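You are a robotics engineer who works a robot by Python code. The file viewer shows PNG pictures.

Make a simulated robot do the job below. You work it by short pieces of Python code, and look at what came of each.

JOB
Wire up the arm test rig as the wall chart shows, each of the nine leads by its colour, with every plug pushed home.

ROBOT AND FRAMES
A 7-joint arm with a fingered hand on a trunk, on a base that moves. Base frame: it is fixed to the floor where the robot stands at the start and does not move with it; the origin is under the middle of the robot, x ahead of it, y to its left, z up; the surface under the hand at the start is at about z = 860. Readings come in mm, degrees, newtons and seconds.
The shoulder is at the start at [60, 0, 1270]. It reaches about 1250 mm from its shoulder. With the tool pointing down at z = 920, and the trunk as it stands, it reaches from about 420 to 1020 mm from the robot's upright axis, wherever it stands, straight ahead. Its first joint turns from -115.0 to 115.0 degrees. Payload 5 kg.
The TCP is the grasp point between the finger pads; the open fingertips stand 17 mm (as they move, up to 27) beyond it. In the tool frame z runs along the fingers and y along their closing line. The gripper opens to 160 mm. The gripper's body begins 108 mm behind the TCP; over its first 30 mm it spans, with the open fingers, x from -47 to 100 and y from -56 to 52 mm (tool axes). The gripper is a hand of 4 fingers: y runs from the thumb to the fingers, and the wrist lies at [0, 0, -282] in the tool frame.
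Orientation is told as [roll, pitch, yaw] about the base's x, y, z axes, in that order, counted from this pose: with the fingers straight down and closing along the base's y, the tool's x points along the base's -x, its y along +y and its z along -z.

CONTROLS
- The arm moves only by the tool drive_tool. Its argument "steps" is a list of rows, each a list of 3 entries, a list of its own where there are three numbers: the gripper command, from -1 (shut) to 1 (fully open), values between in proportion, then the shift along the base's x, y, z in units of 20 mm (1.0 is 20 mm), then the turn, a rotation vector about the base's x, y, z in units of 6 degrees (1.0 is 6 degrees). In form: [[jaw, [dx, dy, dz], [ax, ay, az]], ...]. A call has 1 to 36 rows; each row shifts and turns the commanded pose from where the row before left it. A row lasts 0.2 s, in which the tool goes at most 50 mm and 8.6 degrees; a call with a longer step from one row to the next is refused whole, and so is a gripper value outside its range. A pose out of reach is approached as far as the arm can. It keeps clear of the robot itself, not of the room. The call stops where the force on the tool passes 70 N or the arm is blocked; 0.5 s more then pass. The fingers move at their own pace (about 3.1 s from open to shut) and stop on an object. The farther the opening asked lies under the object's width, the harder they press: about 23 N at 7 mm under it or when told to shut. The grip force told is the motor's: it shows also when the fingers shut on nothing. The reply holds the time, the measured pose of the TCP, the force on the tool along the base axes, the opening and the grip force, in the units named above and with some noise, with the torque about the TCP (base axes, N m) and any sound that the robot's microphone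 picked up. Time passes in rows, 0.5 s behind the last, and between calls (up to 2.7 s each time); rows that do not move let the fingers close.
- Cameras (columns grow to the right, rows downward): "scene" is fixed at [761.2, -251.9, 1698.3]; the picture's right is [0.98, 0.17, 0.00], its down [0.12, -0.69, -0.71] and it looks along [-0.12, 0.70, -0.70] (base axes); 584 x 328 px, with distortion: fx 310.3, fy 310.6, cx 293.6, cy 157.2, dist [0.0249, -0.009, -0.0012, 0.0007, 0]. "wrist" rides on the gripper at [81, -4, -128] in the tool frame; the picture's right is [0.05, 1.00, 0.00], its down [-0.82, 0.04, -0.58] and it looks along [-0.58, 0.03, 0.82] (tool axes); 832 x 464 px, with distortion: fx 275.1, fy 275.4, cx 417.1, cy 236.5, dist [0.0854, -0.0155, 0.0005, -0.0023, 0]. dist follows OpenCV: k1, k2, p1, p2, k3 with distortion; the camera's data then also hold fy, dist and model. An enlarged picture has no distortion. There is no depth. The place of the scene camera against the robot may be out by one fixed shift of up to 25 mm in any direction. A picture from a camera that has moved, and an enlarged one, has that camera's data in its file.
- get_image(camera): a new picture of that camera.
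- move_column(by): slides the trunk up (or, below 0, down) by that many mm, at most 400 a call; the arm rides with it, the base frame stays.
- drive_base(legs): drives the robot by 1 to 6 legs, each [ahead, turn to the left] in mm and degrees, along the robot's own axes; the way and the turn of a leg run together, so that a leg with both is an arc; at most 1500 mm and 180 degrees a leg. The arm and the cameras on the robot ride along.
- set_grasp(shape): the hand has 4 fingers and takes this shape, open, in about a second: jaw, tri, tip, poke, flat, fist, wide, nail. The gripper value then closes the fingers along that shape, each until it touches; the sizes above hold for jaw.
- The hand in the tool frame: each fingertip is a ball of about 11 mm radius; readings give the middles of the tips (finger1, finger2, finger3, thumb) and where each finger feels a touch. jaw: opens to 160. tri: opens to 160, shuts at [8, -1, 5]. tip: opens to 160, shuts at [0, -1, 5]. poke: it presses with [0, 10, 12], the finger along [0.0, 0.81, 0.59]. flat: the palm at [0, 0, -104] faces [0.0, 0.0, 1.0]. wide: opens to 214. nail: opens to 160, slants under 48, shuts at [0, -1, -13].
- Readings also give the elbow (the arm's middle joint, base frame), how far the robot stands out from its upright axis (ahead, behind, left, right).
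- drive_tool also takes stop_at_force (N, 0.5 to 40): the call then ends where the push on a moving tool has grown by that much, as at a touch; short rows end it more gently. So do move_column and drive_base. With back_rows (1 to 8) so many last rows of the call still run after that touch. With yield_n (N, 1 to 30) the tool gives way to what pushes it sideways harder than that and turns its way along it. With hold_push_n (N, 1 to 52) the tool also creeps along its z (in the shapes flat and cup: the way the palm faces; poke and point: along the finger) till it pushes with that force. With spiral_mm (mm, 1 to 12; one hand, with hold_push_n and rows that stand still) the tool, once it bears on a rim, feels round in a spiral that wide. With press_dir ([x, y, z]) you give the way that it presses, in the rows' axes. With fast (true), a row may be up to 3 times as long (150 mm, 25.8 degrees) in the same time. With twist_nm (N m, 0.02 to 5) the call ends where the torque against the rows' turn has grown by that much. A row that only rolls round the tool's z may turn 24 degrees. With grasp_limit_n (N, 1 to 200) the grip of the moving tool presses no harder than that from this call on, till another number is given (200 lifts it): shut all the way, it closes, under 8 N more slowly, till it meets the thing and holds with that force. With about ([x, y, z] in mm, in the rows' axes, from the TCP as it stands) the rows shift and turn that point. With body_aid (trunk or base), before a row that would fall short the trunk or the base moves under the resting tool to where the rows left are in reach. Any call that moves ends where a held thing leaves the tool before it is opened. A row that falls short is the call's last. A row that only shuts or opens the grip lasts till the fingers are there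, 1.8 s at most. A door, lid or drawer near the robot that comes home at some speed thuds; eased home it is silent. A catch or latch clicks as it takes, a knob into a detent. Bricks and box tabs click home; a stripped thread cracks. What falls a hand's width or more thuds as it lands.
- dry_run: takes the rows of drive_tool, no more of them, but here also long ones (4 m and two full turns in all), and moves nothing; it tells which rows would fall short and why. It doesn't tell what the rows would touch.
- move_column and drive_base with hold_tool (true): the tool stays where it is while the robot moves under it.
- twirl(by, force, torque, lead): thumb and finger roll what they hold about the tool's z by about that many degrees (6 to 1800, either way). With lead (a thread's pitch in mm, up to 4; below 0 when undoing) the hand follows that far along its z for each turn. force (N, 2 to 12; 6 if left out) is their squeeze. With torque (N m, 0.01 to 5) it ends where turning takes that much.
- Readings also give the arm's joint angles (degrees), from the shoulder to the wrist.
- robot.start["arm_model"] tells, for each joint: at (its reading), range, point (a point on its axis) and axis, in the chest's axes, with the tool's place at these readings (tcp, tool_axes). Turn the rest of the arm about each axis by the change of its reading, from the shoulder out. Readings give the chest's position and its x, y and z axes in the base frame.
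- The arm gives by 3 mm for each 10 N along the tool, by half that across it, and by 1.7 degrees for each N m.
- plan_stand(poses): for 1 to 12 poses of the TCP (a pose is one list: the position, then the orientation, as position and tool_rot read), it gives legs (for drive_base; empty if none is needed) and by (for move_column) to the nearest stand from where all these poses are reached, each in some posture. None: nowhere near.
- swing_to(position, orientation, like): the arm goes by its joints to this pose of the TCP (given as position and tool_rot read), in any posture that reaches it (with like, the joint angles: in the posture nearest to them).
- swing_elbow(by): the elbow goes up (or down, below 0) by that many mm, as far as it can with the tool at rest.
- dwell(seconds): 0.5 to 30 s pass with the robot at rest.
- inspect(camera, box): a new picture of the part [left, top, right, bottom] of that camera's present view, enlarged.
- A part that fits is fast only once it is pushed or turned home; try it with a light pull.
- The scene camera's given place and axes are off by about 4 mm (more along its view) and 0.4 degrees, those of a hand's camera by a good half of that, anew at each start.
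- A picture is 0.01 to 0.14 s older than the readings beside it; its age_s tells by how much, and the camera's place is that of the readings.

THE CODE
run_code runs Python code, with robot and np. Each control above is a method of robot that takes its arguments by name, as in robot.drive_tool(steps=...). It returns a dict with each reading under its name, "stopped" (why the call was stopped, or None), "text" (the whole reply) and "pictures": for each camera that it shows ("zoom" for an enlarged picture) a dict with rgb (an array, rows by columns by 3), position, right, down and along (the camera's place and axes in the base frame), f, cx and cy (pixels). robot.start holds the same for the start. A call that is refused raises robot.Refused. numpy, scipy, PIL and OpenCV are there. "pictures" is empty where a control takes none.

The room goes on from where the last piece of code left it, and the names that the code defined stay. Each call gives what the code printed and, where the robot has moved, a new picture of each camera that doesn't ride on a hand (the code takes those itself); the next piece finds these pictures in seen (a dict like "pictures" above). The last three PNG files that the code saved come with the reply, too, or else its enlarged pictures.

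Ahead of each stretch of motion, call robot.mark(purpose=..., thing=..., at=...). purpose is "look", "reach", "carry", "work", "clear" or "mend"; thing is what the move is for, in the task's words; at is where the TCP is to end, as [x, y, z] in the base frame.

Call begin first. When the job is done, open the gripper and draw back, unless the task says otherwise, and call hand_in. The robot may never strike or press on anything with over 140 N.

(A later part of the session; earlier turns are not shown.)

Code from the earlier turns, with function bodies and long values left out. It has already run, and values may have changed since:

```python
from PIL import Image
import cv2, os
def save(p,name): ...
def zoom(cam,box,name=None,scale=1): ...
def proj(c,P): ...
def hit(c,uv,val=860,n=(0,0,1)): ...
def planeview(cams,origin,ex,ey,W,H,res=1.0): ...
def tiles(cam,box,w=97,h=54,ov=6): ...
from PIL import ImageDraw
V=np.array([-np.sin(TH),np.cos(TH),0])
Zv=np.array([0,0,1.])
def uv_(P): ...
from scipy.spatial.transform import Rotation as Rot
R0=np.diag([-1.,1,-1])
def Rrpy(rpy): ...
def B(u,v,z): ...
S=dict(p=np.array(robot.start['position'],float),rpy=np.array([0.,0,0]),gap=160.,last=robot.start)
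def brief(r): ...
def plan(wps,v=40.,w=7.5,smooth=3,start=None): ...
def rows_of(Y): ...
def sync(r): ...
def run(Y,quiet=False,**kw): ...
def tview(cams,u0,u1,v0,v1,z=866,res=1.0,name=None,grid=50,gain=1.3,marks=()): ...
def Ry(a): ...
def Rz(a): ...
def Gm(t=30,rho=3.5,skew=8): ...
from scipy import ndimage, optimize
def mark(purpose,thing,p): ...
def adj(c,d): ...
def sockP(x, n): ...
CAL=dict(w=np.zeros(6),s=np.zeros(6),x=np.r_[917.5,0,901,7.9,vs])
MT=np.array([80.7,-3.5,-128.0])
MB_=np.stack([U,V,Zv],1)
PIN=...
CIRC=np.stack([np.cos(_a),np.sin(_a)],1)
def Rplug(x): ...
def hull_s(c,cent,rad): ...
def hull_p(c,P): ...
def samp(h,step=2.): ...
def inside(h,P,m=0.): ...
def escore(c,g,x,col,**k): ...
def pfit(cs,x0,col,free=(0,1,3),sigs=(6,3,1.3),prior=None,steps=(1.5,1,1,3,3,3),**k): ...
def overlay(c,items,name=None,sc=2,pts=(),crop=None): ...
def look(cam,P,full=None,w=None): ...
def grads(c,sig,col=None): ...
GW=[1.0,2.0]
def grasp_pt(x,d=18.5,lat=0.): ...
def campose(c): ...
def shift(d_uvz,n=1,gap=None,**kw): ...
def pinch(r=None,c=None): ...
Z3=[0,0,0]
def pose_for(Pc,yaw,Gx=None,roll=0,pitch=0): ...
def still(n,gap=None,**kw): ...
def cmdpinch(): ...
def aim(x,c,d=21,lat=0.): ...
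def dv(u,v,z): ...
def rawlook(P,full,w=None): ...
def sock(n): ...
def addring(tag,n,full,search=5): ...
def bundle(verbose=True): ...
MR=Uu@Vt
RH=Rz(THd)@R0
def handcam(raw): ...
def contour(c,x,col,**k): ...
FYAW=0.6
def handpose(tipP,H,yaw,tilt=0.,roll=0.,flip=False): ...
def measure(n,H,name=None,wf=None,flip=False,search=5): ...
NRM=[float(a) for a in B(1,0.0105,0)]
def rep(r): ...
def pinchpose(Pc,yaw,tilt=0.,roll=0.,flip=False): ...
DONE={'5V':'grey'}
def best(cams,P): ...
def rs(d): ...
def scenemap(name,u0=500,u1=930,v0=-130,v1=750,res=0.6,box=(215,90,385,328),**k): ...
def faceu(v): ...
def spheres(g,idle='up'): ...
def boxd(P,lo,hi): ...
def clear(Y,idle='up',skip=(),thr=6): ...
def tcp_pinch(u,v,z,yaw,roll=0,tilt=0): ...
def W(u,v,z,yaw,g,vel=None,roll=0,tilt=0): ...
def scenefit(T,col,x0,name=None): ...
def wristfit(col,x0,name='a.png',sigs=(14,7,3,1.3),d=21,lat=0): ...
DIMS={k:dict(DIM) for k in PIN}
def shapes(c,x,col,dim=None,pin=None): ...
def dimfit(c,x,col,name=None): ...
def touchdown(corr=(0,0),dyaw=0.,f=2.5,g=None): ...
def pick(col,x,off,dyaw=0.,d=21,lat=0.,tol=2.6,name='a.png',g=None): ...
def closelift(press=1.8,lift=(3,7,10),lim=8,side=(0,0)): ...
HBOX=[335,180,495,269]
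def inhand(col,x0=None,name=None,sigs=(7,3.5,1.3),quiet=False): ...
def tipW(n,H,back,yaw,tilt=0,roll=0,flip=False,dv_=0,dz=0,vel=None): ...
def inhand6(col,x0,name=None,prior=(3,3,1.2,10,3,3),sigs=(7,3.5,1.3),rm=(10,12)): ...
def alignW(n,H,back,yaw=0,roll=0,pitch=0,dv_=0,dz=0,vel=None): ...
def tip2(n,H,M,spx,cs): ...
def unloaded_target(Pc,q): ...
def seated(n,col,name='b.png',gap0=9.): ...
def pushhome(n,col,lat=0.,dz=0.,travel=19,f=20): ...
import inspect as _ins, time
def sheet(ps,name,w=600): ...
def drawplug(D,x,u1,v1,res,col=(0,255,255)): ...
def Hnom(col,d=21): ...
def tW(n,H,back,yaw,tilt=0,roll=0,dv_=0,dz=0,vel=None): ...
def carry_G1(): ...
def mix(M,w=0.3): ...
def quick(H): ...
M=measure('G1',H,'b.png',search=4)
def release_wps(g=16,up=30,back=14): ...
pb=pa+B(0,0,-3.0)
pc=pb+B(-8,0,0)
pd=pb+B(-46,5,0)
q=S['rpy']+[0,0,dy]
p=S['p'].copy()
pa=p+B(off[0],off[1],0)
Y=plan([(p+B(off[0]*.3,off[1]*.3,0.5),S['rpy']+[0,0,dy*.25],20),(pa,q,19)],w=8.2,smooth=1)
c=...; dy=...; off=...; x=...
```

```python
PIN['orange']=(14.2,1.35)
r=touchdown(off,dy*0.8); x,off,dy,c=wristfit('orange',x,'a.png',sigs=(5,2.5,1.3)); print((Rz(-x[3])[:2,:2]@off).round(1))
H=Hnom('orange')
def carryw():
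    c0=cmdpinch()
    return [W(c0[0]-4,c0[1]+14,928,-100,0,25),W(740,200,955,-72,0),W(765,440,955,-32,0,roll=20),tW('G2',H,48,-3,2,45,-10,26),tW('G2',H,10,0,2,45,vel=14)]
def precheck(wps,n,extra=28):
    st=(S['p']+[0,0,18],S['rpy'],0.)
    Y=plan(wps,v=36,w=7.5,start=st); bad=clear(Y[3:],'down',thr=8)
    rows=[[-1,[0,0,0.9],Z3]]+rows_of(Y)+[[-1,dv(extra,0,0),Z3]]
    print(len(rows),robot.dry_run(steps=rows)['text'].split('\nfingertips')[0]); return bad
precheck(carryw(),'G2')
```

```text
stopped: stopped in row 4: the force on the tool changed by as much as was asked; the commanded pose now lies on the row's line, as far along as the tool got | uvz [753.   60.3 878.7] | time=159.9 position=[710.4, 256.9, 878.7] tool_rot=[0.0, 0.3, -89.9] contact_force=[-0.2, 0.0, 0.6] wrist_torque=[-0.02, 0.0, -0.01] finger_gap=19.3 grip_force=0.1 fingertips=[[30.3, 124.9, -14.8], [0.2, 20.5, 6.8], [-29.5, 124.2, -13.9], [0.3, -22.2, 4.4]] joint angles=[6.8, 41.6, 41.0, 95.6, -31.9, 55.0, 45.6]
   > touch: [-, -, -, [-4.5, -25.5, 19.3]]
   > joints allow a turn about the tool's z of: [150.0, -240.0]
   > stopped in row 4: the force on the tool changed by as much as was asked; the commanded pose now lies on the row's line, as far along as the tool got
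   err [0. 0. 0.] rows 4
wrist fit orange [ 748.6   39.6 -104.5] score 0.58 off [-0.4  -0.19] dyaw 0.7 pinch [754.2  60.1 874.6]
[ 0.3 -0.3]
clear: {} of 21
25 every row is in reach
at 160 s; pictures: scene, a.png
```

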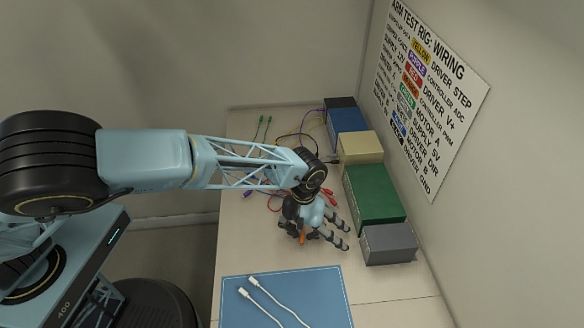

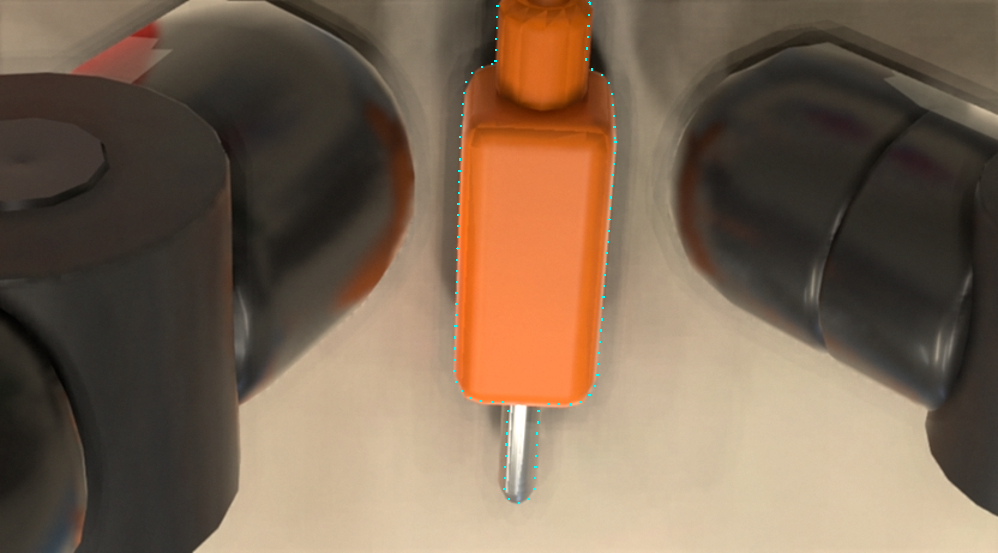

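```python
def fetch(col,n,wfun,lim=7,v=36,search=6):
    global H,M
    mark('carry',f'{col} plug to {NAMES[n]}',wfun()[-1][0])
    r=closelift(press=1.5,lim=lim)
    if r['stopped'] or r['finger_gap']<5.5: print('NO HOLD'); return False
    r=run(plan(wfun(),v=v,w=7.5),grasp_limit_n=lim)
    if r['stopped'] or r['finger_gap']<4.5: print('CARRY ENDED'); return False
    H=inhand(col,name='a.png'); M=measure(n,H,'b.png',search=search); return True
NAMES={'G1':'GRIPPER FORCE','G2':'GRIPPER SERVO','PWM':'CONTROLLER PWM','OUTA':'CONTROLLER OUT A','5VIN':'CONTROLLER 5V IN','ADC':'CONTROLLER ADC','OUTB':'CONTROLLER OUT B','12V':'SUPPLY 12V','DIR':'DRIVER DIR','STEP':'DRIVER STEP','V+':'DRIVER V+','GND':'DRIVER GND','A':'DRIVER A','B':'DRIVER B','MB':'MOTOR B','MA':'MOTOR A'}
ok=fetch('orange','G2',carryw)
full=robot.get_image(camera='wrist')['pictures']['wrist']; save(full,'c.png')
```

```text
stopped: None | uvz [753.9  60.  897.8] | time=161.7 position=[711.4, 256.8, 897.8] tool_rot=[0.0, 0.2, -89.9] contact_force=[0.3, -0.3, 0.3] wrist_torque=[-0.03, -0.01, 0.01] finger_gap=7.3 grip_force=7.2 fingertips=[[30.2, 107.8, -0.2], [0.2, 12.9, 5.9], [-30.6, 106.4, -1.2], [0.3, -16.8, 3.4]] joint angles=[7.3, 40.3, 41.5, 95.1, -30.8, 56.5, 44.7]
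   > touch: [-, [-0.2, 4.9, 7.3], -, [-0.6, -7.1, 6.9]]
   > joints allow a turn about the tool's z of: [150.0, -240.0]
stopped: None | uvz [864.7 605.2 909.1] | time=166.7 position=[674.4, 811.9, 909.1] tool_rot=[44.7, -1.2, 14.1] contact_force=[-0.1, 0.2, -0.5] wrist_torque=[-0.01, 0.01, 0.01] finger_gap=7.4 grip_force=7.3 fingertips=[[29.2, 108.3, -1.8], [0.2, 12.9, 5.9], [-29.9, 102.9, 1.3], [0.3, -16.8, 3.4]] joint angles=[-19.8, 79.5, 76.9, 50.0, -42.9, 52.0, -48.0]
   > touch: [-, [0.3, 5.3, 7.3], -, [1.3, -7.3, 7.5]]
   > joints allow a turn about the tool's z of: [210.0, -130.0]
   err [-0.9 -0.6  0.8] rows 23
in hand: d 21.7 lat -0.69 yaw 1.2 pitch -5.5 z -13.3 score 0.57 tip [ 35.2   0.  -16.7]
m28 G2 [911.31 615.39 900.56] R 7.743 score 93.9
tip [901.56 616.62 898.68] | by ring [ 8.9  -1.88  2.49] by height [10.2  -0.87  1.56] by plane [ 9.75 -1.22  1.88] | axis yaw 3.3 pitch -1.8 | tcp cam [865.9 605.3 909.7] read [864.7 605.2 909.1] cmd [865.8 605.5 908.3]
at 171 s; pictures: scene, a.png, b.png, c.png
```

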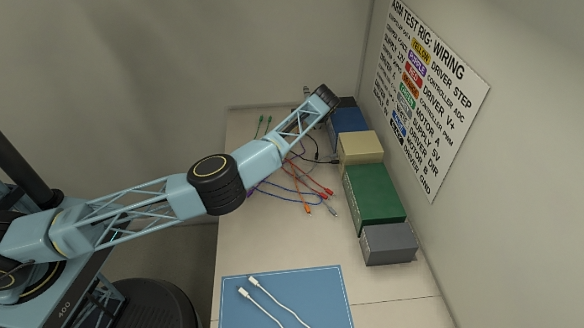

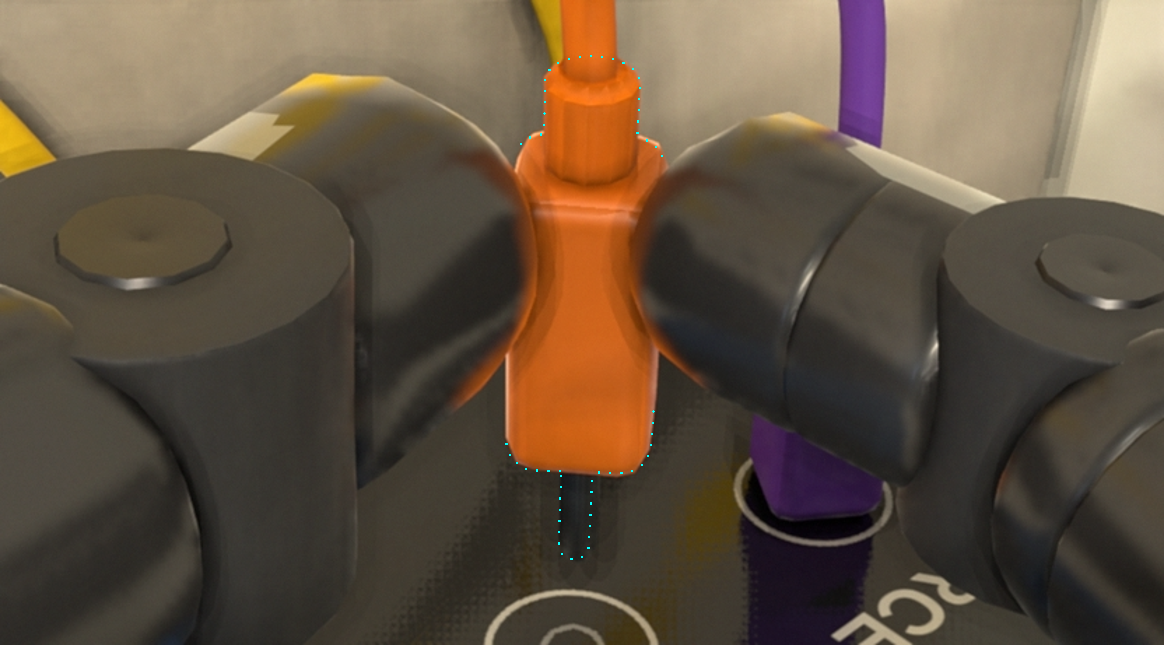

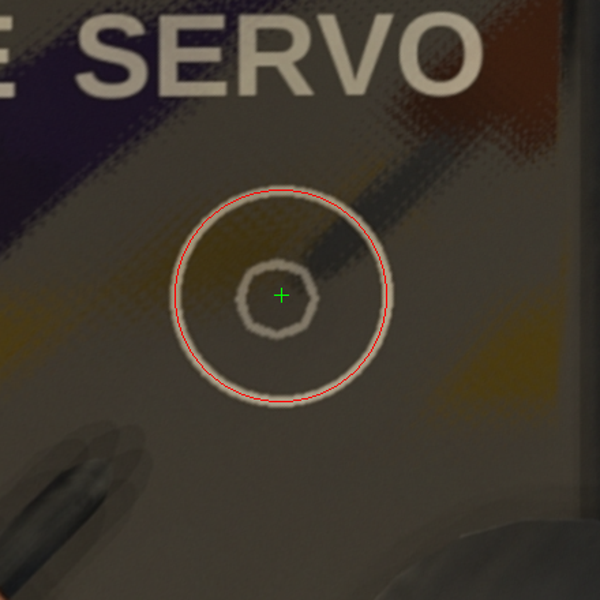

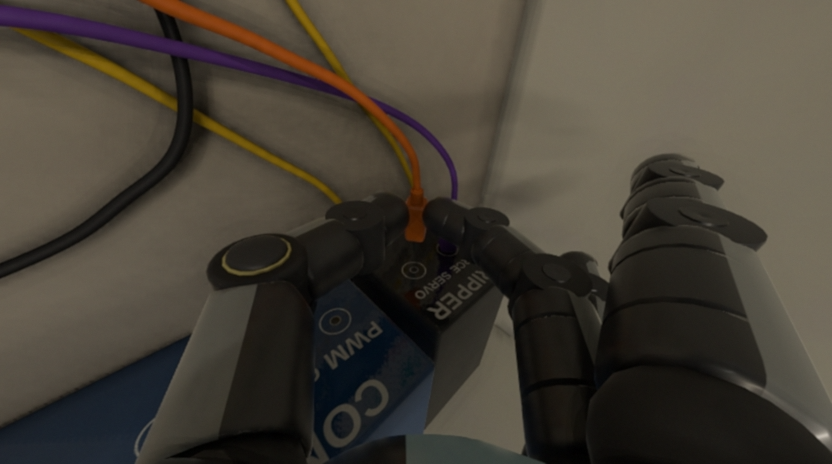

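```python
NB=np.array([np.cos(np.radians(FYAW)),np.sin(np.radians(FYAW)),0])
def turned(Rb_delta,about_b,move_b):
    """commanded pose after turning by Rb_delta (bench axes) about the hand-fixed point about_b (from the TCP) and moving that point"""
    Rd=MB_@Rb_delta@MB_.T; R=Rd@Rrpy(S['rpy']); a=B(*about_b)
    q=Rot.from_matrix(R@R0.T).as_euler('xyz',degrees=True); q[2]+=360*np.round((S['rpy'][2]-q[2])/360)
    return S['p']+a-Rd@a+B(*move_b),q
def lineup(n,stand=2.8,want=None,frac=0.85,maxa=8):
    global H,M
    e=mix(M); want=NB if want is None else want
    k=np.cross(M['ax'],want); a=np.degrees(np.arcsin(np.linalg.norm(k))); a2=min(a*frac,maxa) if a>1.5 else 0
    Rd=Rot.from_rotvec(k/np.linalg.norm(k)*a2,degrees=True).as_matrix()
    tipb=MB_.T@Rrpy(S['rpy'])@R0.T@H['tip']
    p,q=turned(Rd,tipb,[e[0]-stand,e[1],e[2]])
    r=run(plan([(p,q,0)],v=4.5,w=4,smooth=1),quiet=True)
    if r['stopped']: brief(r); return False
    H=quick(H); M=measure(n,H,'b.png',search=4); e=mix(M)
    return np.hypot(e[1],e[2])<2.4 and 0.8<e[0]<5.5
def enter(n,depth=6.5,f=4.5,lim=12):
    global U0
    e=mix(M); col=H['col']; r=S['last']
    mark('work',f'{col} plug into {NAMES[n]}',S['p']+B(e[0]+PIN[col][0],e[1],e[2]))
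    q=S['rpy']; pa=S['p']+B(0.5,e[1],e[2]); pb=pa+B(*(NB*(e[0]-0.5+depth))); U0=uv_(r['position'])[0]+e[0]
    r=run(plan([(pa,q,0,2),(pb,q,0,2.4)],smooth=1),stop_at_force=f,grasp_limit_n=lim,quiet=True)
    d=uv_(r['position'])[0]-U0; print('enter: stopped',bool(r['stopped']),'depth %.1f'%d,'force',uv_(r['contact_force']).round(1),'gap',r['finger_gap'],'heard' in r['text']); return d
def home(n,f=15,lim=20,dtilt=0.,rows_=6):
    ax=Rrpy(S['rpy'])@np.array([0,1,0.])
    rows=[[-1,dv(*(NB*1.0)),[float(a) for a in -ax*dtilt/4/6]]]*4+[[-1,Z3,Z3]]*(rows_-4)
    r=robot.drive_tool(steps=rows,hold_push_n=f,press_dir=NRM,grasp_limit_n=lim); rep(r)
    print('depth %.1f'%(uv_(r['position'])[0]-U0))
    ok='snap' in r['text']
    if ok: DONE[n]=H['col']
    return ok
def tug(n,pull=3.0):
    r=S['last']; F=-uv_(r['contact_force'])[0]; d=float(np.clip((F+pull)/2.1,2,11)); uh=uv_(r['position'])[0]
    mark('work',f'{H["col"]} plug, light pull to check',S['p']+B(-2,0,0))
    r=robot.drive_tool(steps=[[-1,dv(*(-NB*d/3)),Z3]]*3,grasp_limit_n=16); S['last']=r; sync(r)
    print('tug: moved %.1f'%(uv_(r['position'])[0]-uh),'force',uv_(r['contact_force']).round(1),[l for l in r['text'].split('\n') if 'heard' in l])
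    return uv_(r['contact_force'])[0]
def shot(n,name='a.png'):
    c=look('wrist',sock(n)+[-10,0,0],w=160); overlay(c,[],name,1.1)
if lineup('G2'):
    if enter('G2')>3.0:
        if home('G2'): tug('G2')
shot('G2')
```

```text
stopped: stopped in row 1: the held thing left the tool; the commanded pose is now the measured one | uvz [865.  605.7 909.3] | time=173.1 position=[674.5, 812.5, 909.3] tool_rot=[44.6, -1.2, 14.6] contact_force=[-0.6, -1.0, 0.0] wrist_torque=[0.0, -0.01, 0.0] finger_gap=0.1 grip_force=6.9 fingertips=[[30.2, 113.9, -6.2], [0.2, 6.9, 7.2], [-30.2, 114.9, -7.9], [0.1, -11.3, 3.2]] joint angles=[-19.9, 80.2, 78.2, 49.6, -44.3, 52.8, -48.1]
   > joints allow a turn about the tool's z of: [200.0, -130.0]
   > stopped in row 1: the held thing left the tool; the commanded pose is now the measured one
at 173 s; pictures: scene, a.png
```

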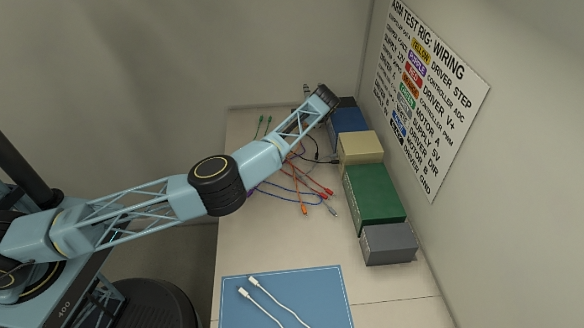

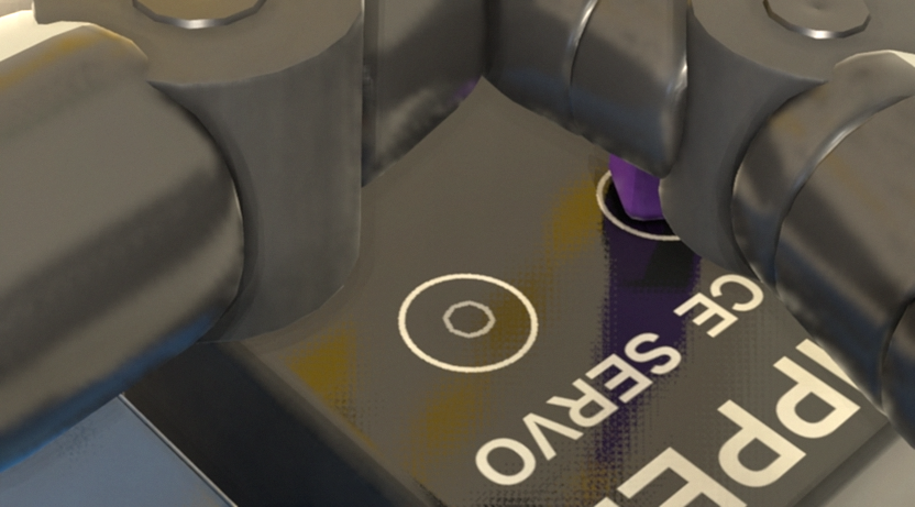

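```python
full=robot.get_image(camera='wrist')['pictures']['wrist']; save(full,'a.png')
T=scenemap('b.png',res=0.7)
print(HBOX,RH,MT,MR)
```

```text
[335, 180, 495, 269] [[-0.96455742 -0.26387305  0.        ]
 [-0.26387305  0.96455742  0.        ]
 [ 0.          0.         -1.        ]] [  80.7   -3.5 -128. ] [[ 5.14440779e-02 -8.15811116e-01 -5.76025806e-01]
 [ 9.98675852e-01  4.21516741e-02  2.94920017e-02]
 [ 2.20549241e-04 -5.76780252e-01  8.16899316e-01]]
at 173 s; pictures: a.png, b.png
```

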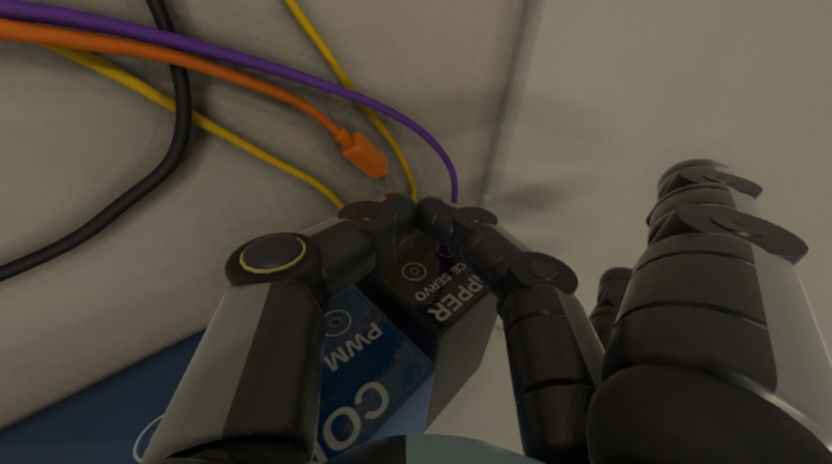

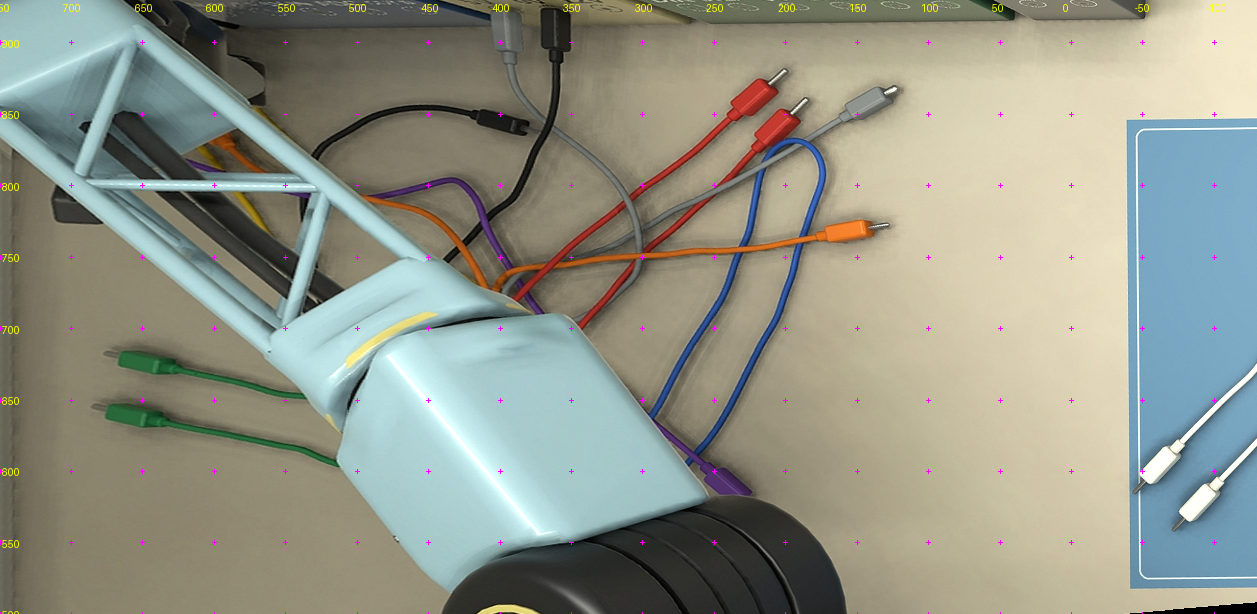

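```python
mark('look','the crossing of the orange, red and grey leads',S['p'])
r=robot.swing_elbow(by=190); S['last']=r; brief(r); print(r['elbow'],r['position'],S['p'])
T=scenemap('a.png',res=0.7)
I=tview(T,620,900,130,560,866,0.36,'b.png',gain=1.5)
```

```text
stopped: None | uvz [865.1 604.3 909.9] | time=174.9 position=[675.0, 811.2, 909.9] tool_rot=[44.6, -1.2, 14.6] contact_force=[-0.9, -0.6, -0.1] wrist_torque=[0.02, 0.0, 0.04] finger_gap=0.1 grip_force=6.5 fingertips=[[29.8, 97.7, 4.2], [0.2, 6.9, 7.2], [-30.3, 95.4, 3.4], [0.1, -11.3, 3.2]] joint angles=[-26.3, 68.4, 45.8, 49.6, -2.9, 47.0, -65.3]
   > out of reach, approached as far as the arm can: row 1
[474.7, 241.2, 1199.6] [675.0, 811.2, 909.9] [674.5 812.5 909.3]
at 175 s; pictures: scene, a.png, b.png
```

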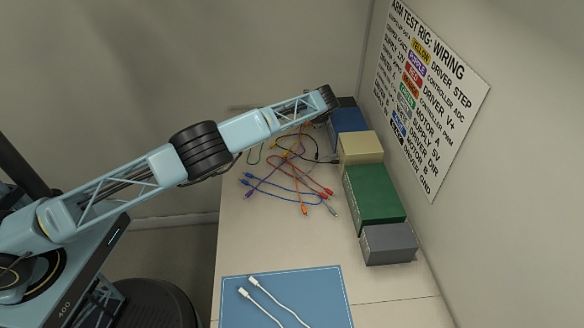

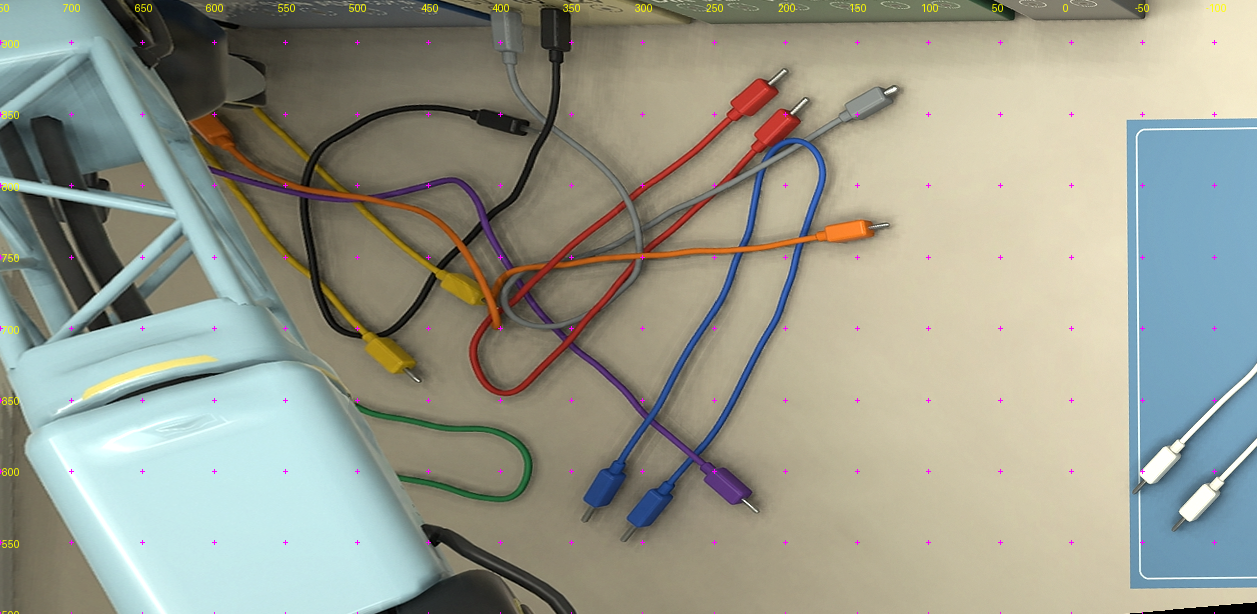

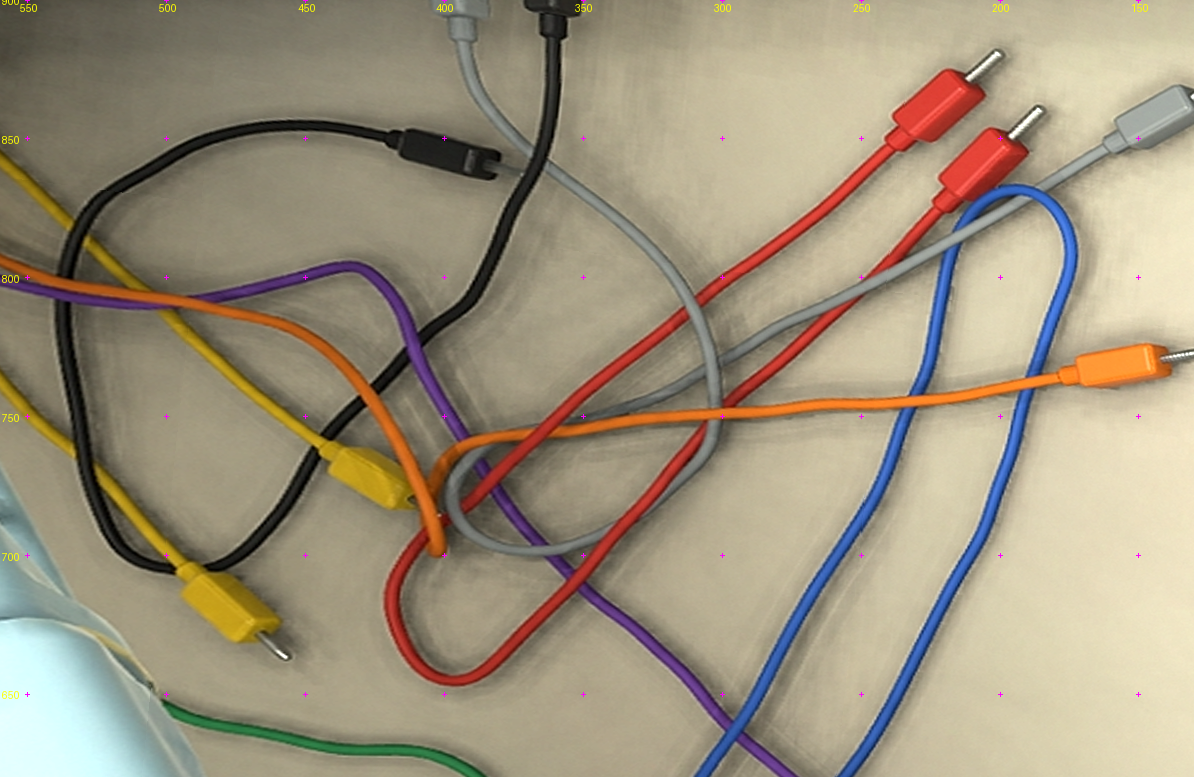

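```python
t0=time.time(); full=robot.get_image(camera='wrist')['pictures']['wrist']; t1=time.time()
fa=adj(full,CAL['w']); P=uv_(hit(fa,(366,157),866)); print(P)
c=look('wrist',P,full,w=200); t2=time.time(); print('get',t1-t0,'zoom',t2-t1)
bst=None
for yw in (15,30,45):
    x0=np.r_[P[:2]+13*np.array([np.cos(np.radians(yw)),np.sin(np.radians(yw))]),866.2,yw,0,0]
    x,s=pfit(c,x0,'orange',sigs=(10,5,2,1.3)); print(x.round(1),s)
    if bst is None or s>bst[1]: bst=(x,s)
x6,s=pfit(c,bst[0],'orange',free=(0,1,2,3,4,5),sigs=(3,1.3),prior=(5,5,3,10,5,20)); print(x6.round(1),s)
overlay(c,[(bst[0],'orange')],'a.png',1.3); XO2=bst[0]
Wt=[adj(t,CAL['w']) for t in tiles('wrist',(200,20,480,250),w=150,h=84,ov=10)]
tview(Wt,770,915,520,700,864,0.18,'b.png',grid=20,gain=1.8)
t0=time.time(); z=zoom('wrist',[345,185,485,300]); print(np.asarray(z['rgb']).shape,z['f'],time.time()-t0)
```

```text
[843.48261477 605.57320263 866.        ]
get 1.6062400341033936 zoom 1.2325489521026611
[853.1 614.7 866.2  43.6   0.    0. ] 0.413037313873609
[853.1 614.7 866.2  43.6   0.    0. ] 0.413129951814581
[853.1 614.7 866.2  43.6   0.    0. ] 0.41313690086575683
[ 8.523e+02  6.158e+02  8.660e+02  4.580e+01  7.000e-01 -4.860e+01] 0.6267286675252713
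(461, 832, 3) 1107.5 1.4689044952392578
at 175 s; pictures: a.png, b.png
```

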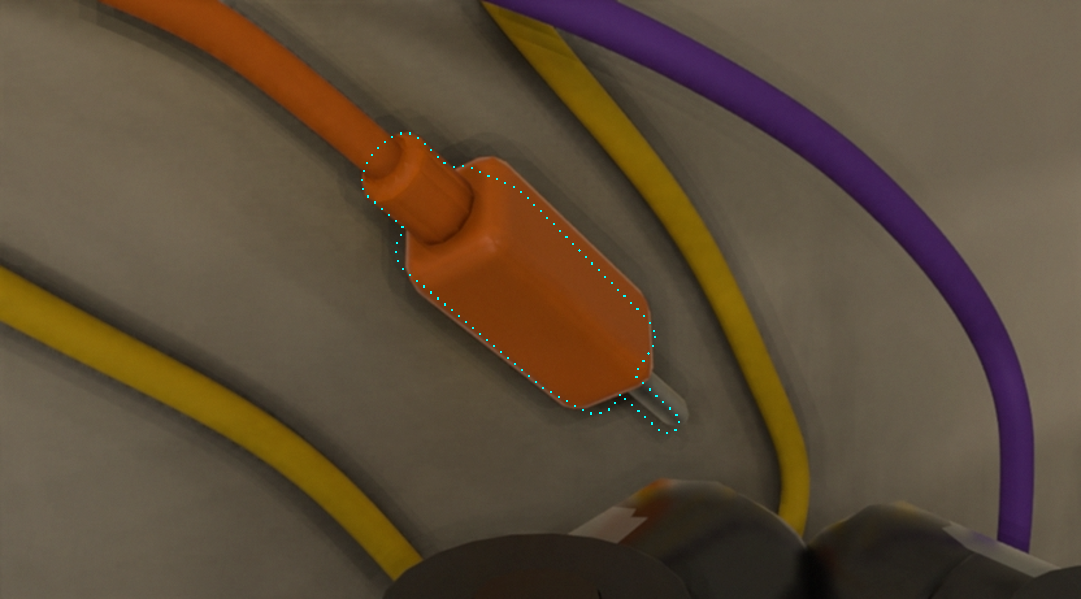

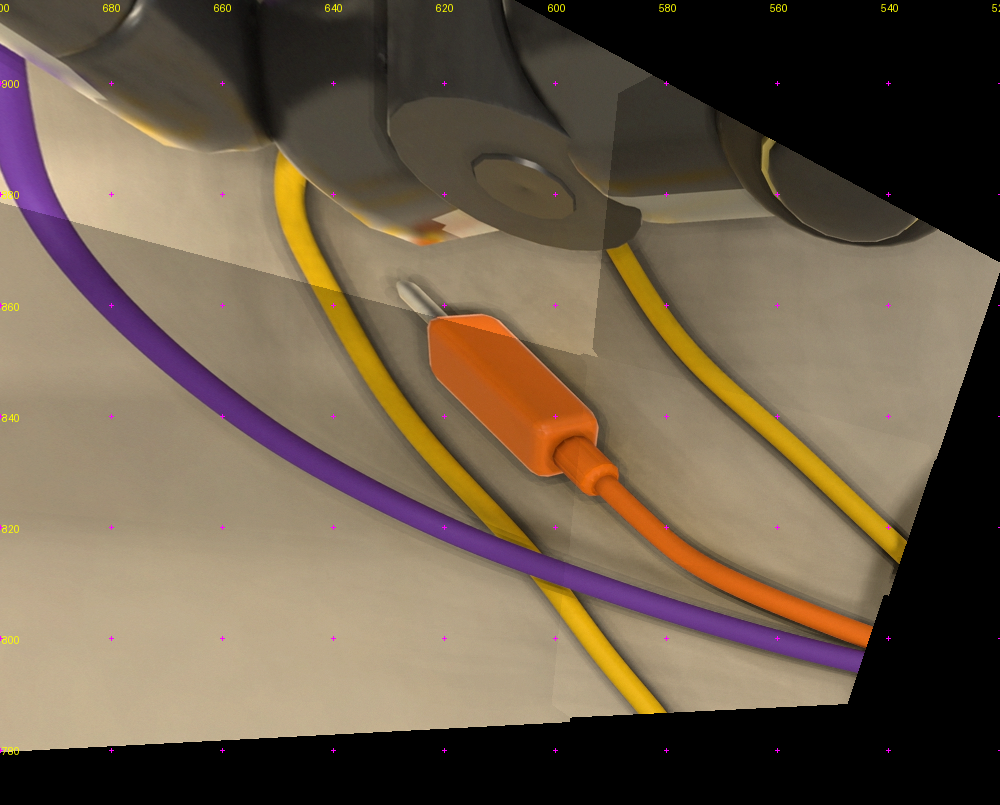

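```python
def spheres_plug(x,col):
    d=DIMS[col]; pl,pr=PIN[col]; R=Rplug(x); o=np.asarray(x[:3]); r=d['r']
    body=np.array([[a,b,e] for a in(-r,-d['L']+r) for b in(-d['W']/2+r,d['W']/2-r) for e in(-d['H']/2+r,d['H']/2-r)])
    pin_=np.array([[0,0,0],[pl-pr,0,0.]]); boot=np.array([[a,3.5*s,3.5*t] for a in(-d['L'],-d['L']-7.5) for s,t in CIRC])
    return (np.vstack([body,pin_,boot])@R.T+o)@MB_.T,np.r_[np.full(8,r),pr,pr,np.zeros(len(boot))]
def gnfit(c,fx,y0,col,prior,mean=None,passes=((14,2.5),(8,1.8),(4,1.3),(3,1.3)),free=None):
    """edge fit by Gauss-Newton; fx maps the parameters to the plug pose"""
    im=np.log(np.asarray(c['rgb'],np.float32)+12); m=im.mean(2,keepdims=True); im=np.concatenate([GW[0]*m,GW[1]*(im-m)],2).astype(np.float32)
    y=np.array(y0,float); mean=y.copy() if mean is None else np.array(mean,float); prior=np.array(prior,float); hh,ww=im.shape[:2]; cache={}
    for rng,sg in passes:
        if sg not in cache: cache[sg]=cv2.GaussianBlur(im,(0,0),sg)
        x=fx(y); b,p,t=shapes(c,x,col); st=max(1.5,np.sqrt(cv2.contourArea(b.astype(np.float32)))/40)
        Pb,Nb=samp(b,st);Pp,Np=samp(p,st);Pt,Nt=samp(t,st)
        kb=~inside(p,Pb)&~inside(t,Pb); kp=~inside(b,Pp,1); kt=~inside(b,Pt,1)
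        P=np.vstack([Pb[kb],Pp[kp],Pt[kt]]); N=np.vstack([Nb[kb],Np[kp],Nt[kt]]); part=np.r_[np.zeros(kb.sum()),np.ones(kp.sum()),2*np.ones(kt.sum())].astype(int)
        cen=np.array([b.mean(0),p.mean(0),t.mean(0)])[part]; N=N*np.sign(((P-cen)*N).sum(1))[:,None]
        k=(P[:,0]>rng+2)&(P[:,0]<ww-rng-3)&(P[:,1]>rng+2)&(P[:,1]<hh-rng-3)
        for q,rr in c.get('mask',[]): k&=np.linalg.norm(P-q,axis=1)>rr
        P,N,part=P[k],N[k],part[k]
        s=np.arange(-rng-1,rng+1.01,0.5); Q=P[:,None,:]+s[None,:,None]*N[:,None,:]
        prof=cv2.remap(cache[sg],Q[...,0].astype(np.float32),Q[...,1].astype(np.float32),cv2.INTER_LINEAR)
        e=np.linalg.norm(prof[:,4:]-prof[:,:-4],axis=2)/2*sg; s=s[2:-2]
        j=np.argmax(e*np.exp(-0.5*(s/(rng*0.9))**2),1); dist=s[j]; ee=e[np.arange(len(j)),j]; wt=(ee/(ee+0.1))**2*np.array([1,.5,.5])[part]
        def sup(yy):
            C,rad=spheres_plug(fx(yy),col); q,Z=proj(c,C); v=N@q.T+(rad*c['f']/Z)[None]
            return np.where(part==0,v[:,:8].max(1),np.where(part==1,v[:,8:10].max(1),v[:,10:].max(1)))
        h0=sup(y); J=np.stack([(sup(y+0.2*np.eye(len(y))[i])-h0)/0.2 for i in range(len(y))],1); dy=np.zeros(len(y))
        for it in range(5):
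            res=dist-J@dy; w2=wt/(1+(res/max(1.2,rng/4))**2)/12
            dy=np.linalg.solve((J*w2[:,None]).T@J+np.diag(1/prior**2),(J*w2[:,None]).T@dist+(mean-y)/prior**2)
        y=y+dy
    res=dist-J@dy; good=float((wt*(np.abs(res)<1.5)).sum()/wt.sum())
    return y,good
def hpose(y):
    R=Rz(y[2])@Ry(-y[3]); return np.r_[np.array([0,y[1],y[4]+6])+R@np.array([y[0],0,-6.]),y[2],y[3],y[5]]
def fasthand(raw,col,y0=None,ft=None):
    h=handcam(raw); h['mask']=[]; ft=ft or S['last']['fingertips']
    for P,rr in ((ft[1],12.6),(ft[3],15.0)):
        q,Z=proj(h,RH@np.array([0,P[1],P[2]+.5])); h['mask'].append((q,rr*h['f']/Z))
    mean=np.array([21.5,-0.8,0,0,-13.1,0]); pr=(3,1.2,5,4,0.8,10)
    c=[gnfit(h,hpose,mean+[dd,0,0,pp,0,0] if y0 is None else y0,col,pr,mean) for dd,pp in (((0,0),(0,-5),(-2,0)) if y0 is None else ((0,0),))]
    y,g=max(c,key=lambda t:t[1]); x=hpose(y); tip=x[:3]+Rplug(x)@np.array([PIN[col][0],0,0])
    print('in hand: d %.1f lat %.2f yaw %.1f pitch %.1f z %.1f roll %.1f'%tuple(y),'good %.2f'%g,'tip',tip.round(1))
    return dict(y=y,x=x,col=col,raw=raw,tip=tip,h=h,good=g)
def fastring(c,P,search=6,dark=False):
    res=0.15; Hh=11+search
    im=planeview([c],B(P[0],P[1]+Hh,P[2]+Hh),-V,-Zv,2*Hh,2*Hh,res); g=cv2.GaussianBlur(im.astype(np.float32).mean(2),(0,0),1.0)
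    if dark: g=-g
    ang=np.linspace(0,2*np.pi,72,endpoint=False); co,si=np.cos(ang),np.sin(ang)
    def score(A):
        def s(dr): 
            rr=(A[:,2]+dr)[:,None]; return ndimage.map_coordinates(g,[(A[:,1:2]+rr*si+Hh)/res,(A[:,0:1]+rr*co+Hh)/res],order=1,mode='nearest')
        return np.clip(s(0)-np.maximum(s(-1.1),s(1.1)),-15,1e3).mean(1)
    def grid(a,b,rr): return np.stack(np.meshgrid(a,b,rr),-1).reshape(-1,3)
    t=np.arange(-search,search+.1,.5); A=grid(t,t,[7.7]); o=A[np.argmax(score(A))]
    for stp in (0.15,0.05,0.015):
        t=np.arange(-3,4)*stp; A=o+grid(t,t,t[1:-1]); sc=score(A); o=A[np.argmax(sc)]
    return dict(P=np.array([P[0],P[1]-o[0],P[2]-o[1]]),R=o[2],score=sc.max(),im=im,o=o,Hh=Hh,res=res)
MBOX=[330,190,502,286]
def fastmeasure(n,col,raw=None,y0=None,search=6):
    global H,M
    raw=raw or zoom('wrist',MBOX); t0=time.time()
    H=fasthand(raw,col,y0); c=adj(raw,CAL['w']); c['raw']=raw
    f=fastring(c,sock(n),search,dark=n in('5V','0V','12V')); o=uv_(c['position']); Q=f['P']; Qr=o+(Q-o)*CAL['x'][3]/f['R']
    pt,Rw=campose(raw); Rb=MB_.T@Rw@R0.T; tip=uv_(pt)+Rb@H['tip']; ax=Rb@Rplug(H['x'])[:,0]
    M=dict(f=f,c=c,ring=Qr-tip,plane=Q-tip,tip=tip,ax=ax)
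    print('ring',Q.round(1),'R %.2f score %.0f'%(f['R'],f['score']),'| by ring',M['ring'].round(2),'by plane',M['plane'].round(2),'| axis yaw %.1f pitch %.1f'%(np.degrees(np.arctan2(ax[1],ax[0]))-FYAW,np.degrees(np.arcsin(ax[2]))),'| %.2fs'%(time.time()-t0))
    return H['good']>0.55 and f['score']>15
def showM(name='b.png'):
    I=overlay(H['h'],[(H['x'],H['col'])],None,1.4); D=ImageDraw.Draw(I); Q=M['f']['P']
    for a in np.linspace(0,2*np.pi,40):
        u,v=(proj(M['c'],B(Q[0],Q[1]+M['f']['R']*np.cos(a),Q[2]+M['f']['R']*np.sin(a)))[0]+.5)*1.4-.5; D.ellipse([u-1,v-1,u+1,v+1],fill=(255,0,0))
    I.save(name)
Hold=H; Mold=M; t0=time.time()
Ht=fasthand(Hold['raw'],'orange',ft=[[0,0,0],[0.2,12.9,5.9],[0,0,0],[0.3,-16.8,3.4]]); print(time.time()-t0,Hold['y'].round(1),Hold['tip'].round(1))
overlay(Ht['h'],[(Ht['x'],'orange')],'a.png',1.4)
t0=time.time(); f=fastring(Mold['f']['cc'],sock('G2')); print(time.time()-t0,f['P'].round(2),f['R'],f['score'],Mold['f']['P'].round(2),Mold['f']['R'])
```

```text
in hand: d 21.8 lat -0.70 yaw 1.2 pitch -5.4 z -13.4 roll 2.7 good 0.98 tip [ 35.3   0.  -16.8]
0.33176374435424805 [ 21.7  -0.7   1.2  -5.5 -13.3] [ 35.2   0.  -16.7]
0.06116294860839844 [911.31 615.38 900.56] 7.75 93.18804 [911.31 615.39 900.56] 7.7431947560202925
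at 175 s; pictures: a.png
```

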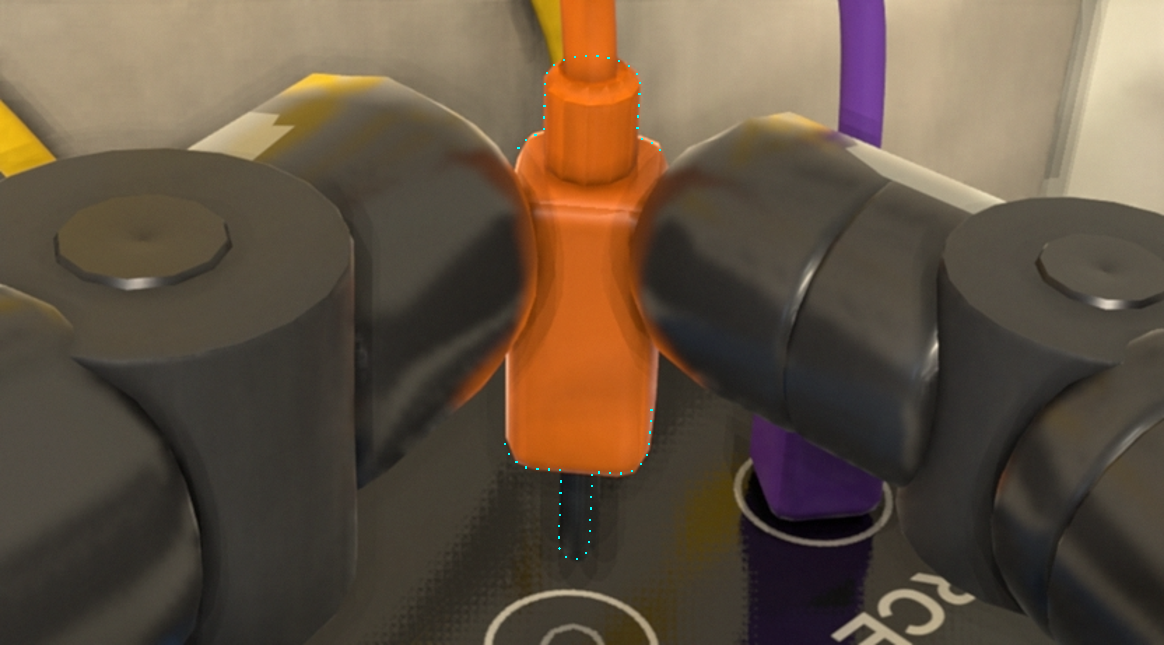

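```python
sync(S['last']); S['gap']=0.
XO2=x6.copy(); g=grasp_pt(XO2,21); yw=XO2[3]; c0=cmdpinch(); print(g,c0)
wps=[W(c0[0]-16,c0[1]-4,c0[2]+14,12,10,roll=38),W(g[0],g[1],916,40,16,roll=10),W(g[0],g[1],905,yw,16),W(g[0],g[1],890,yw,16,12)]
Y=plan(wps,v=30,w=8.0); bad=clear(Y,'both',thr=10)
print(robot.dry_run(steps=rows_of(Y))['text'].split('\nfingertips')[0])
def bfit(col,x0,name='a.png',d=21,lat=0,roll=False,w=None):
    """plug lying on the bench, from one wrist picture"""
    pt,Rt=np.array(S['last']['position']),Rrpy(S['last']['tool_rot'])
    cam=dict(position=pt+Rt@MT,right=(Rt@MR)[:,0],down=(Rt@MR)[:,1],along=(Rt@MR)[:,2],f=275.1,fy=275.4,cx=417.1,cy=236.5,dist=[0.0854,-0.0155,0.0005,-0.0023,0])
    c=look('wrist',np.r_[grasp_pt(x0,12),868],full=cam,w=w or 150); c['mask']=[]; pt,Rt=campose(c['raw']); ft=S['last']['fingertips']
    for P,rr in ((ft[1],12.0),(ft[3],14.5)):
        for dy_,dz_ in ((0,0.5),(8,-12)):
            q,Z=proj(c,pt+Rt@np.array([0,P[1]+np.sign(P[1])*dy_,P[2]+dz_])); c['mask'].append((q,rr*c['f']/Z))
    x0=np.array(x0,float); x0[2]=866.2; x1,s=pfit(c,x0,col,sigs=(12,6,3))
    pr=(10,10,1.5,15,1.5,25 if roll else 6)
    x,gd=max([gnfit(c,lambda y:y,np.r_[x1[:5],ro],col,pr,np.r_[x1[:2],866.2,x1[3],0,ro]) for ro in ((0,-22,22,45) if roll else (0,))],key=lambda t:t[1])
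    hy=np.degrees(np.arctan2(*(MB_.T@Rt@np.array([-1,0,0]))[[1,0]])); off=grasp_pt(x,d,lat)-pinch(c=c)[:2]; dy=(x[3]-hy+90)%180-90
    print('bench fit',col,x.round(1),'good %.2f'%gd,'off',off.round(1),'= ahead/left',(Rz(-x[3])[:2,:2]@off).round(1),'dyaw %.1f'%dy,'pinch',pinch(c=c).round(1))
    if name: overlay(c,[(x,col)],name,1.2)
    return x,off,dy,c
if all(v[0]>3 for v in bad.values()):
    mark('mend','the dropped orange plug',wps[-1][0]); r=run(Y)
    x,off,dy,c=bfit('orange',XO2,roll=True,w=200)
```

```text
[837.66960977 600.75619438] [865.24516993 607.77406966 906.41183755]
clear: {} of 13
would fall short: row 3, 4, 5, 6, 7, 9, 10, 11 (row 3: the arm would meet the robot's body; short by 7.0 mm and 7.0 degrees; no clear posture reaches the last pose from here; it does with the base 200.0 mm ahead and 0.0 to the left and the trunk moved by 150.0; it does with the tool turned by [26.0, -14.0, 0.0] degrees about the base axes; with body_aid the robot looks for a place from which the rows are in reach)
stopped: None | uvz [856.7 604.7 919.2] | time=176.5 position=[666.8, 809.3, 919.2] tool_rot=[40.6, -0.7, 22.2] contact_force=[0.1, 0.9, 0.2] wrist_torque=[0.01, 0.02, -0.02] finger_gap=8.0 grip_force=0.1 fingertips=[[30.9, 122.7, -13.7], [0.3, 13.9, 6.0], [-30.0, 120.9, -11.2], [0.0, -16.4, 3.9]] joint angles=[-27.4, 73.4, 57.2, 39.8, -18.6, 60.6, -63.8]
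   > out of reach, approached as far as the arm can: row 3 (row 3: the arm would meet the robot's body; short by 7.0 mm and 7.0 degrees)
   > joints allow a turn about the tool's z of: [0.0, -120.0]
   err [17.3  8.8 24.3] rows 12
bench fit orange [8.520e+02 6.158e+02 8.662e+02 4.550e+01 4.000e-01 3.830e+01] good 0.95 off [-19.4  -5.5] = ahead/left [-17.5  10. ] dyaw 38.6 pinch [856.7 606.3 916.1]
at 176 s; pictures: scene, a.png
```

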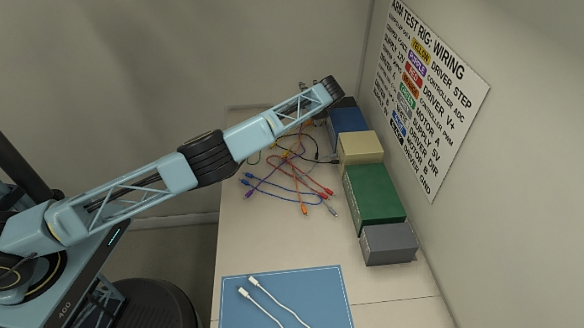

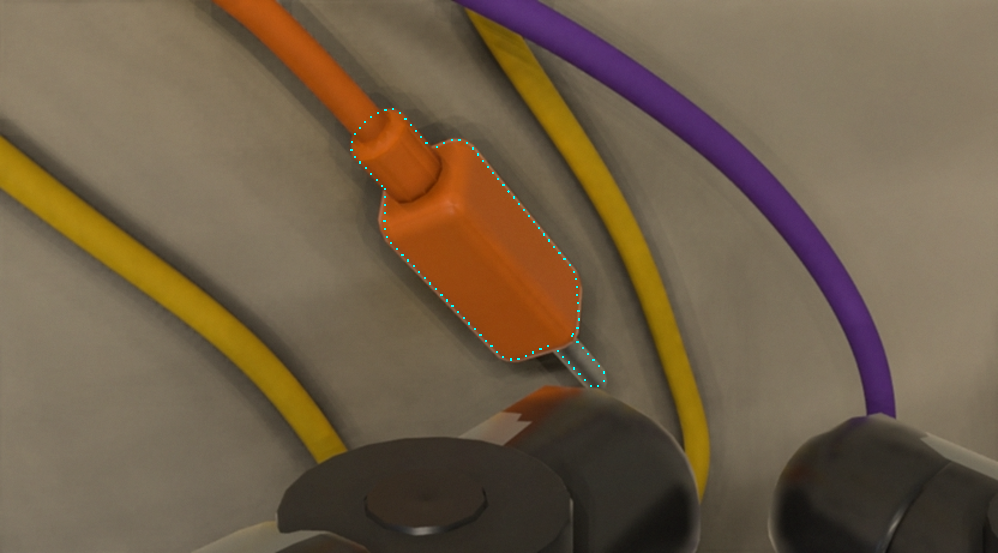

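```python
def PP(w): return [float(a) for a in w[0]]+[float((a+180)%360-180) for a in w[1]]
poses=[PP(W(838,601,874,46,0)),PP(W(838,601,925,46,0)),PP(W(884,517,908,9,0,roll=7,tilt=3)),PP(W(884,551,945,9,0,roll=7,tilt=3)),PP(W(575,-85,874,136,0)),PP(W(585,250,874,-130,0)),PP(W(575,295,874,150,0)),PP(W(640,655,874,77,0)),PP(W(895,-32,906,0,0,roll=45))]
r=robot.plan_stand(poses=poses); print(r['text'])
print(S['last']['text'])
fs=robot.get_image(camera='scene')['pictures']['scene']; Image.fromarray(np.asarray(fs['rgb']).astype(np.uint8)).resize((1168,656),Image.BICUBIC).save('c.png')
```

```text
legs: [[0.0, 71.6], [237.2, 0.0], [0.0, -71.6]]
by: 100.0
time: 176.5
position: [666.8, 809.3, 919.2]
tool_rot: [40.6, -0.7, 22.2]
contact_force: [0.1, 0.9, 0.2]
wrist_torque: [0.01, 0.02, -0.02]
finger_gap: 8.0
grip_force: 0.1
shape: tip
fingertips: [[30.9, 122.7, -13.7], [0.3, 13.9, 6.0], [-30.0, 120.9, -11.2], [0.0, -16.4, 3.9]]
joint angles: [-27.4, 73.4, 57.2, 39.8, -18.6, 60.6, -63.8]
elbow: [471.0, 256.3, 1159.0]
out of reach, approached as far as the arm can: row 3 (row 3: the arm would meet the robot's body; short by 7.0 mm and 7.0 degrees)
joints allow a turn about the tool's z of: [0.0, -120.0]
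trunk travel left (down, up): [-397.0, 593.0]
robot x, y, heading: [1.3, 0.2, -0.1]
stands out: [803.0, 310.0, 912.0, 350.0]
chest position: [0.6, -0.2, 1039.5]
chest axes: [[1.0, -0.0001, -0.0001], [0.0001, 1.0, -0.0003], [0.0001, 0.0003, 1.0]]
at 176 s; pictures: scene, c.png
```

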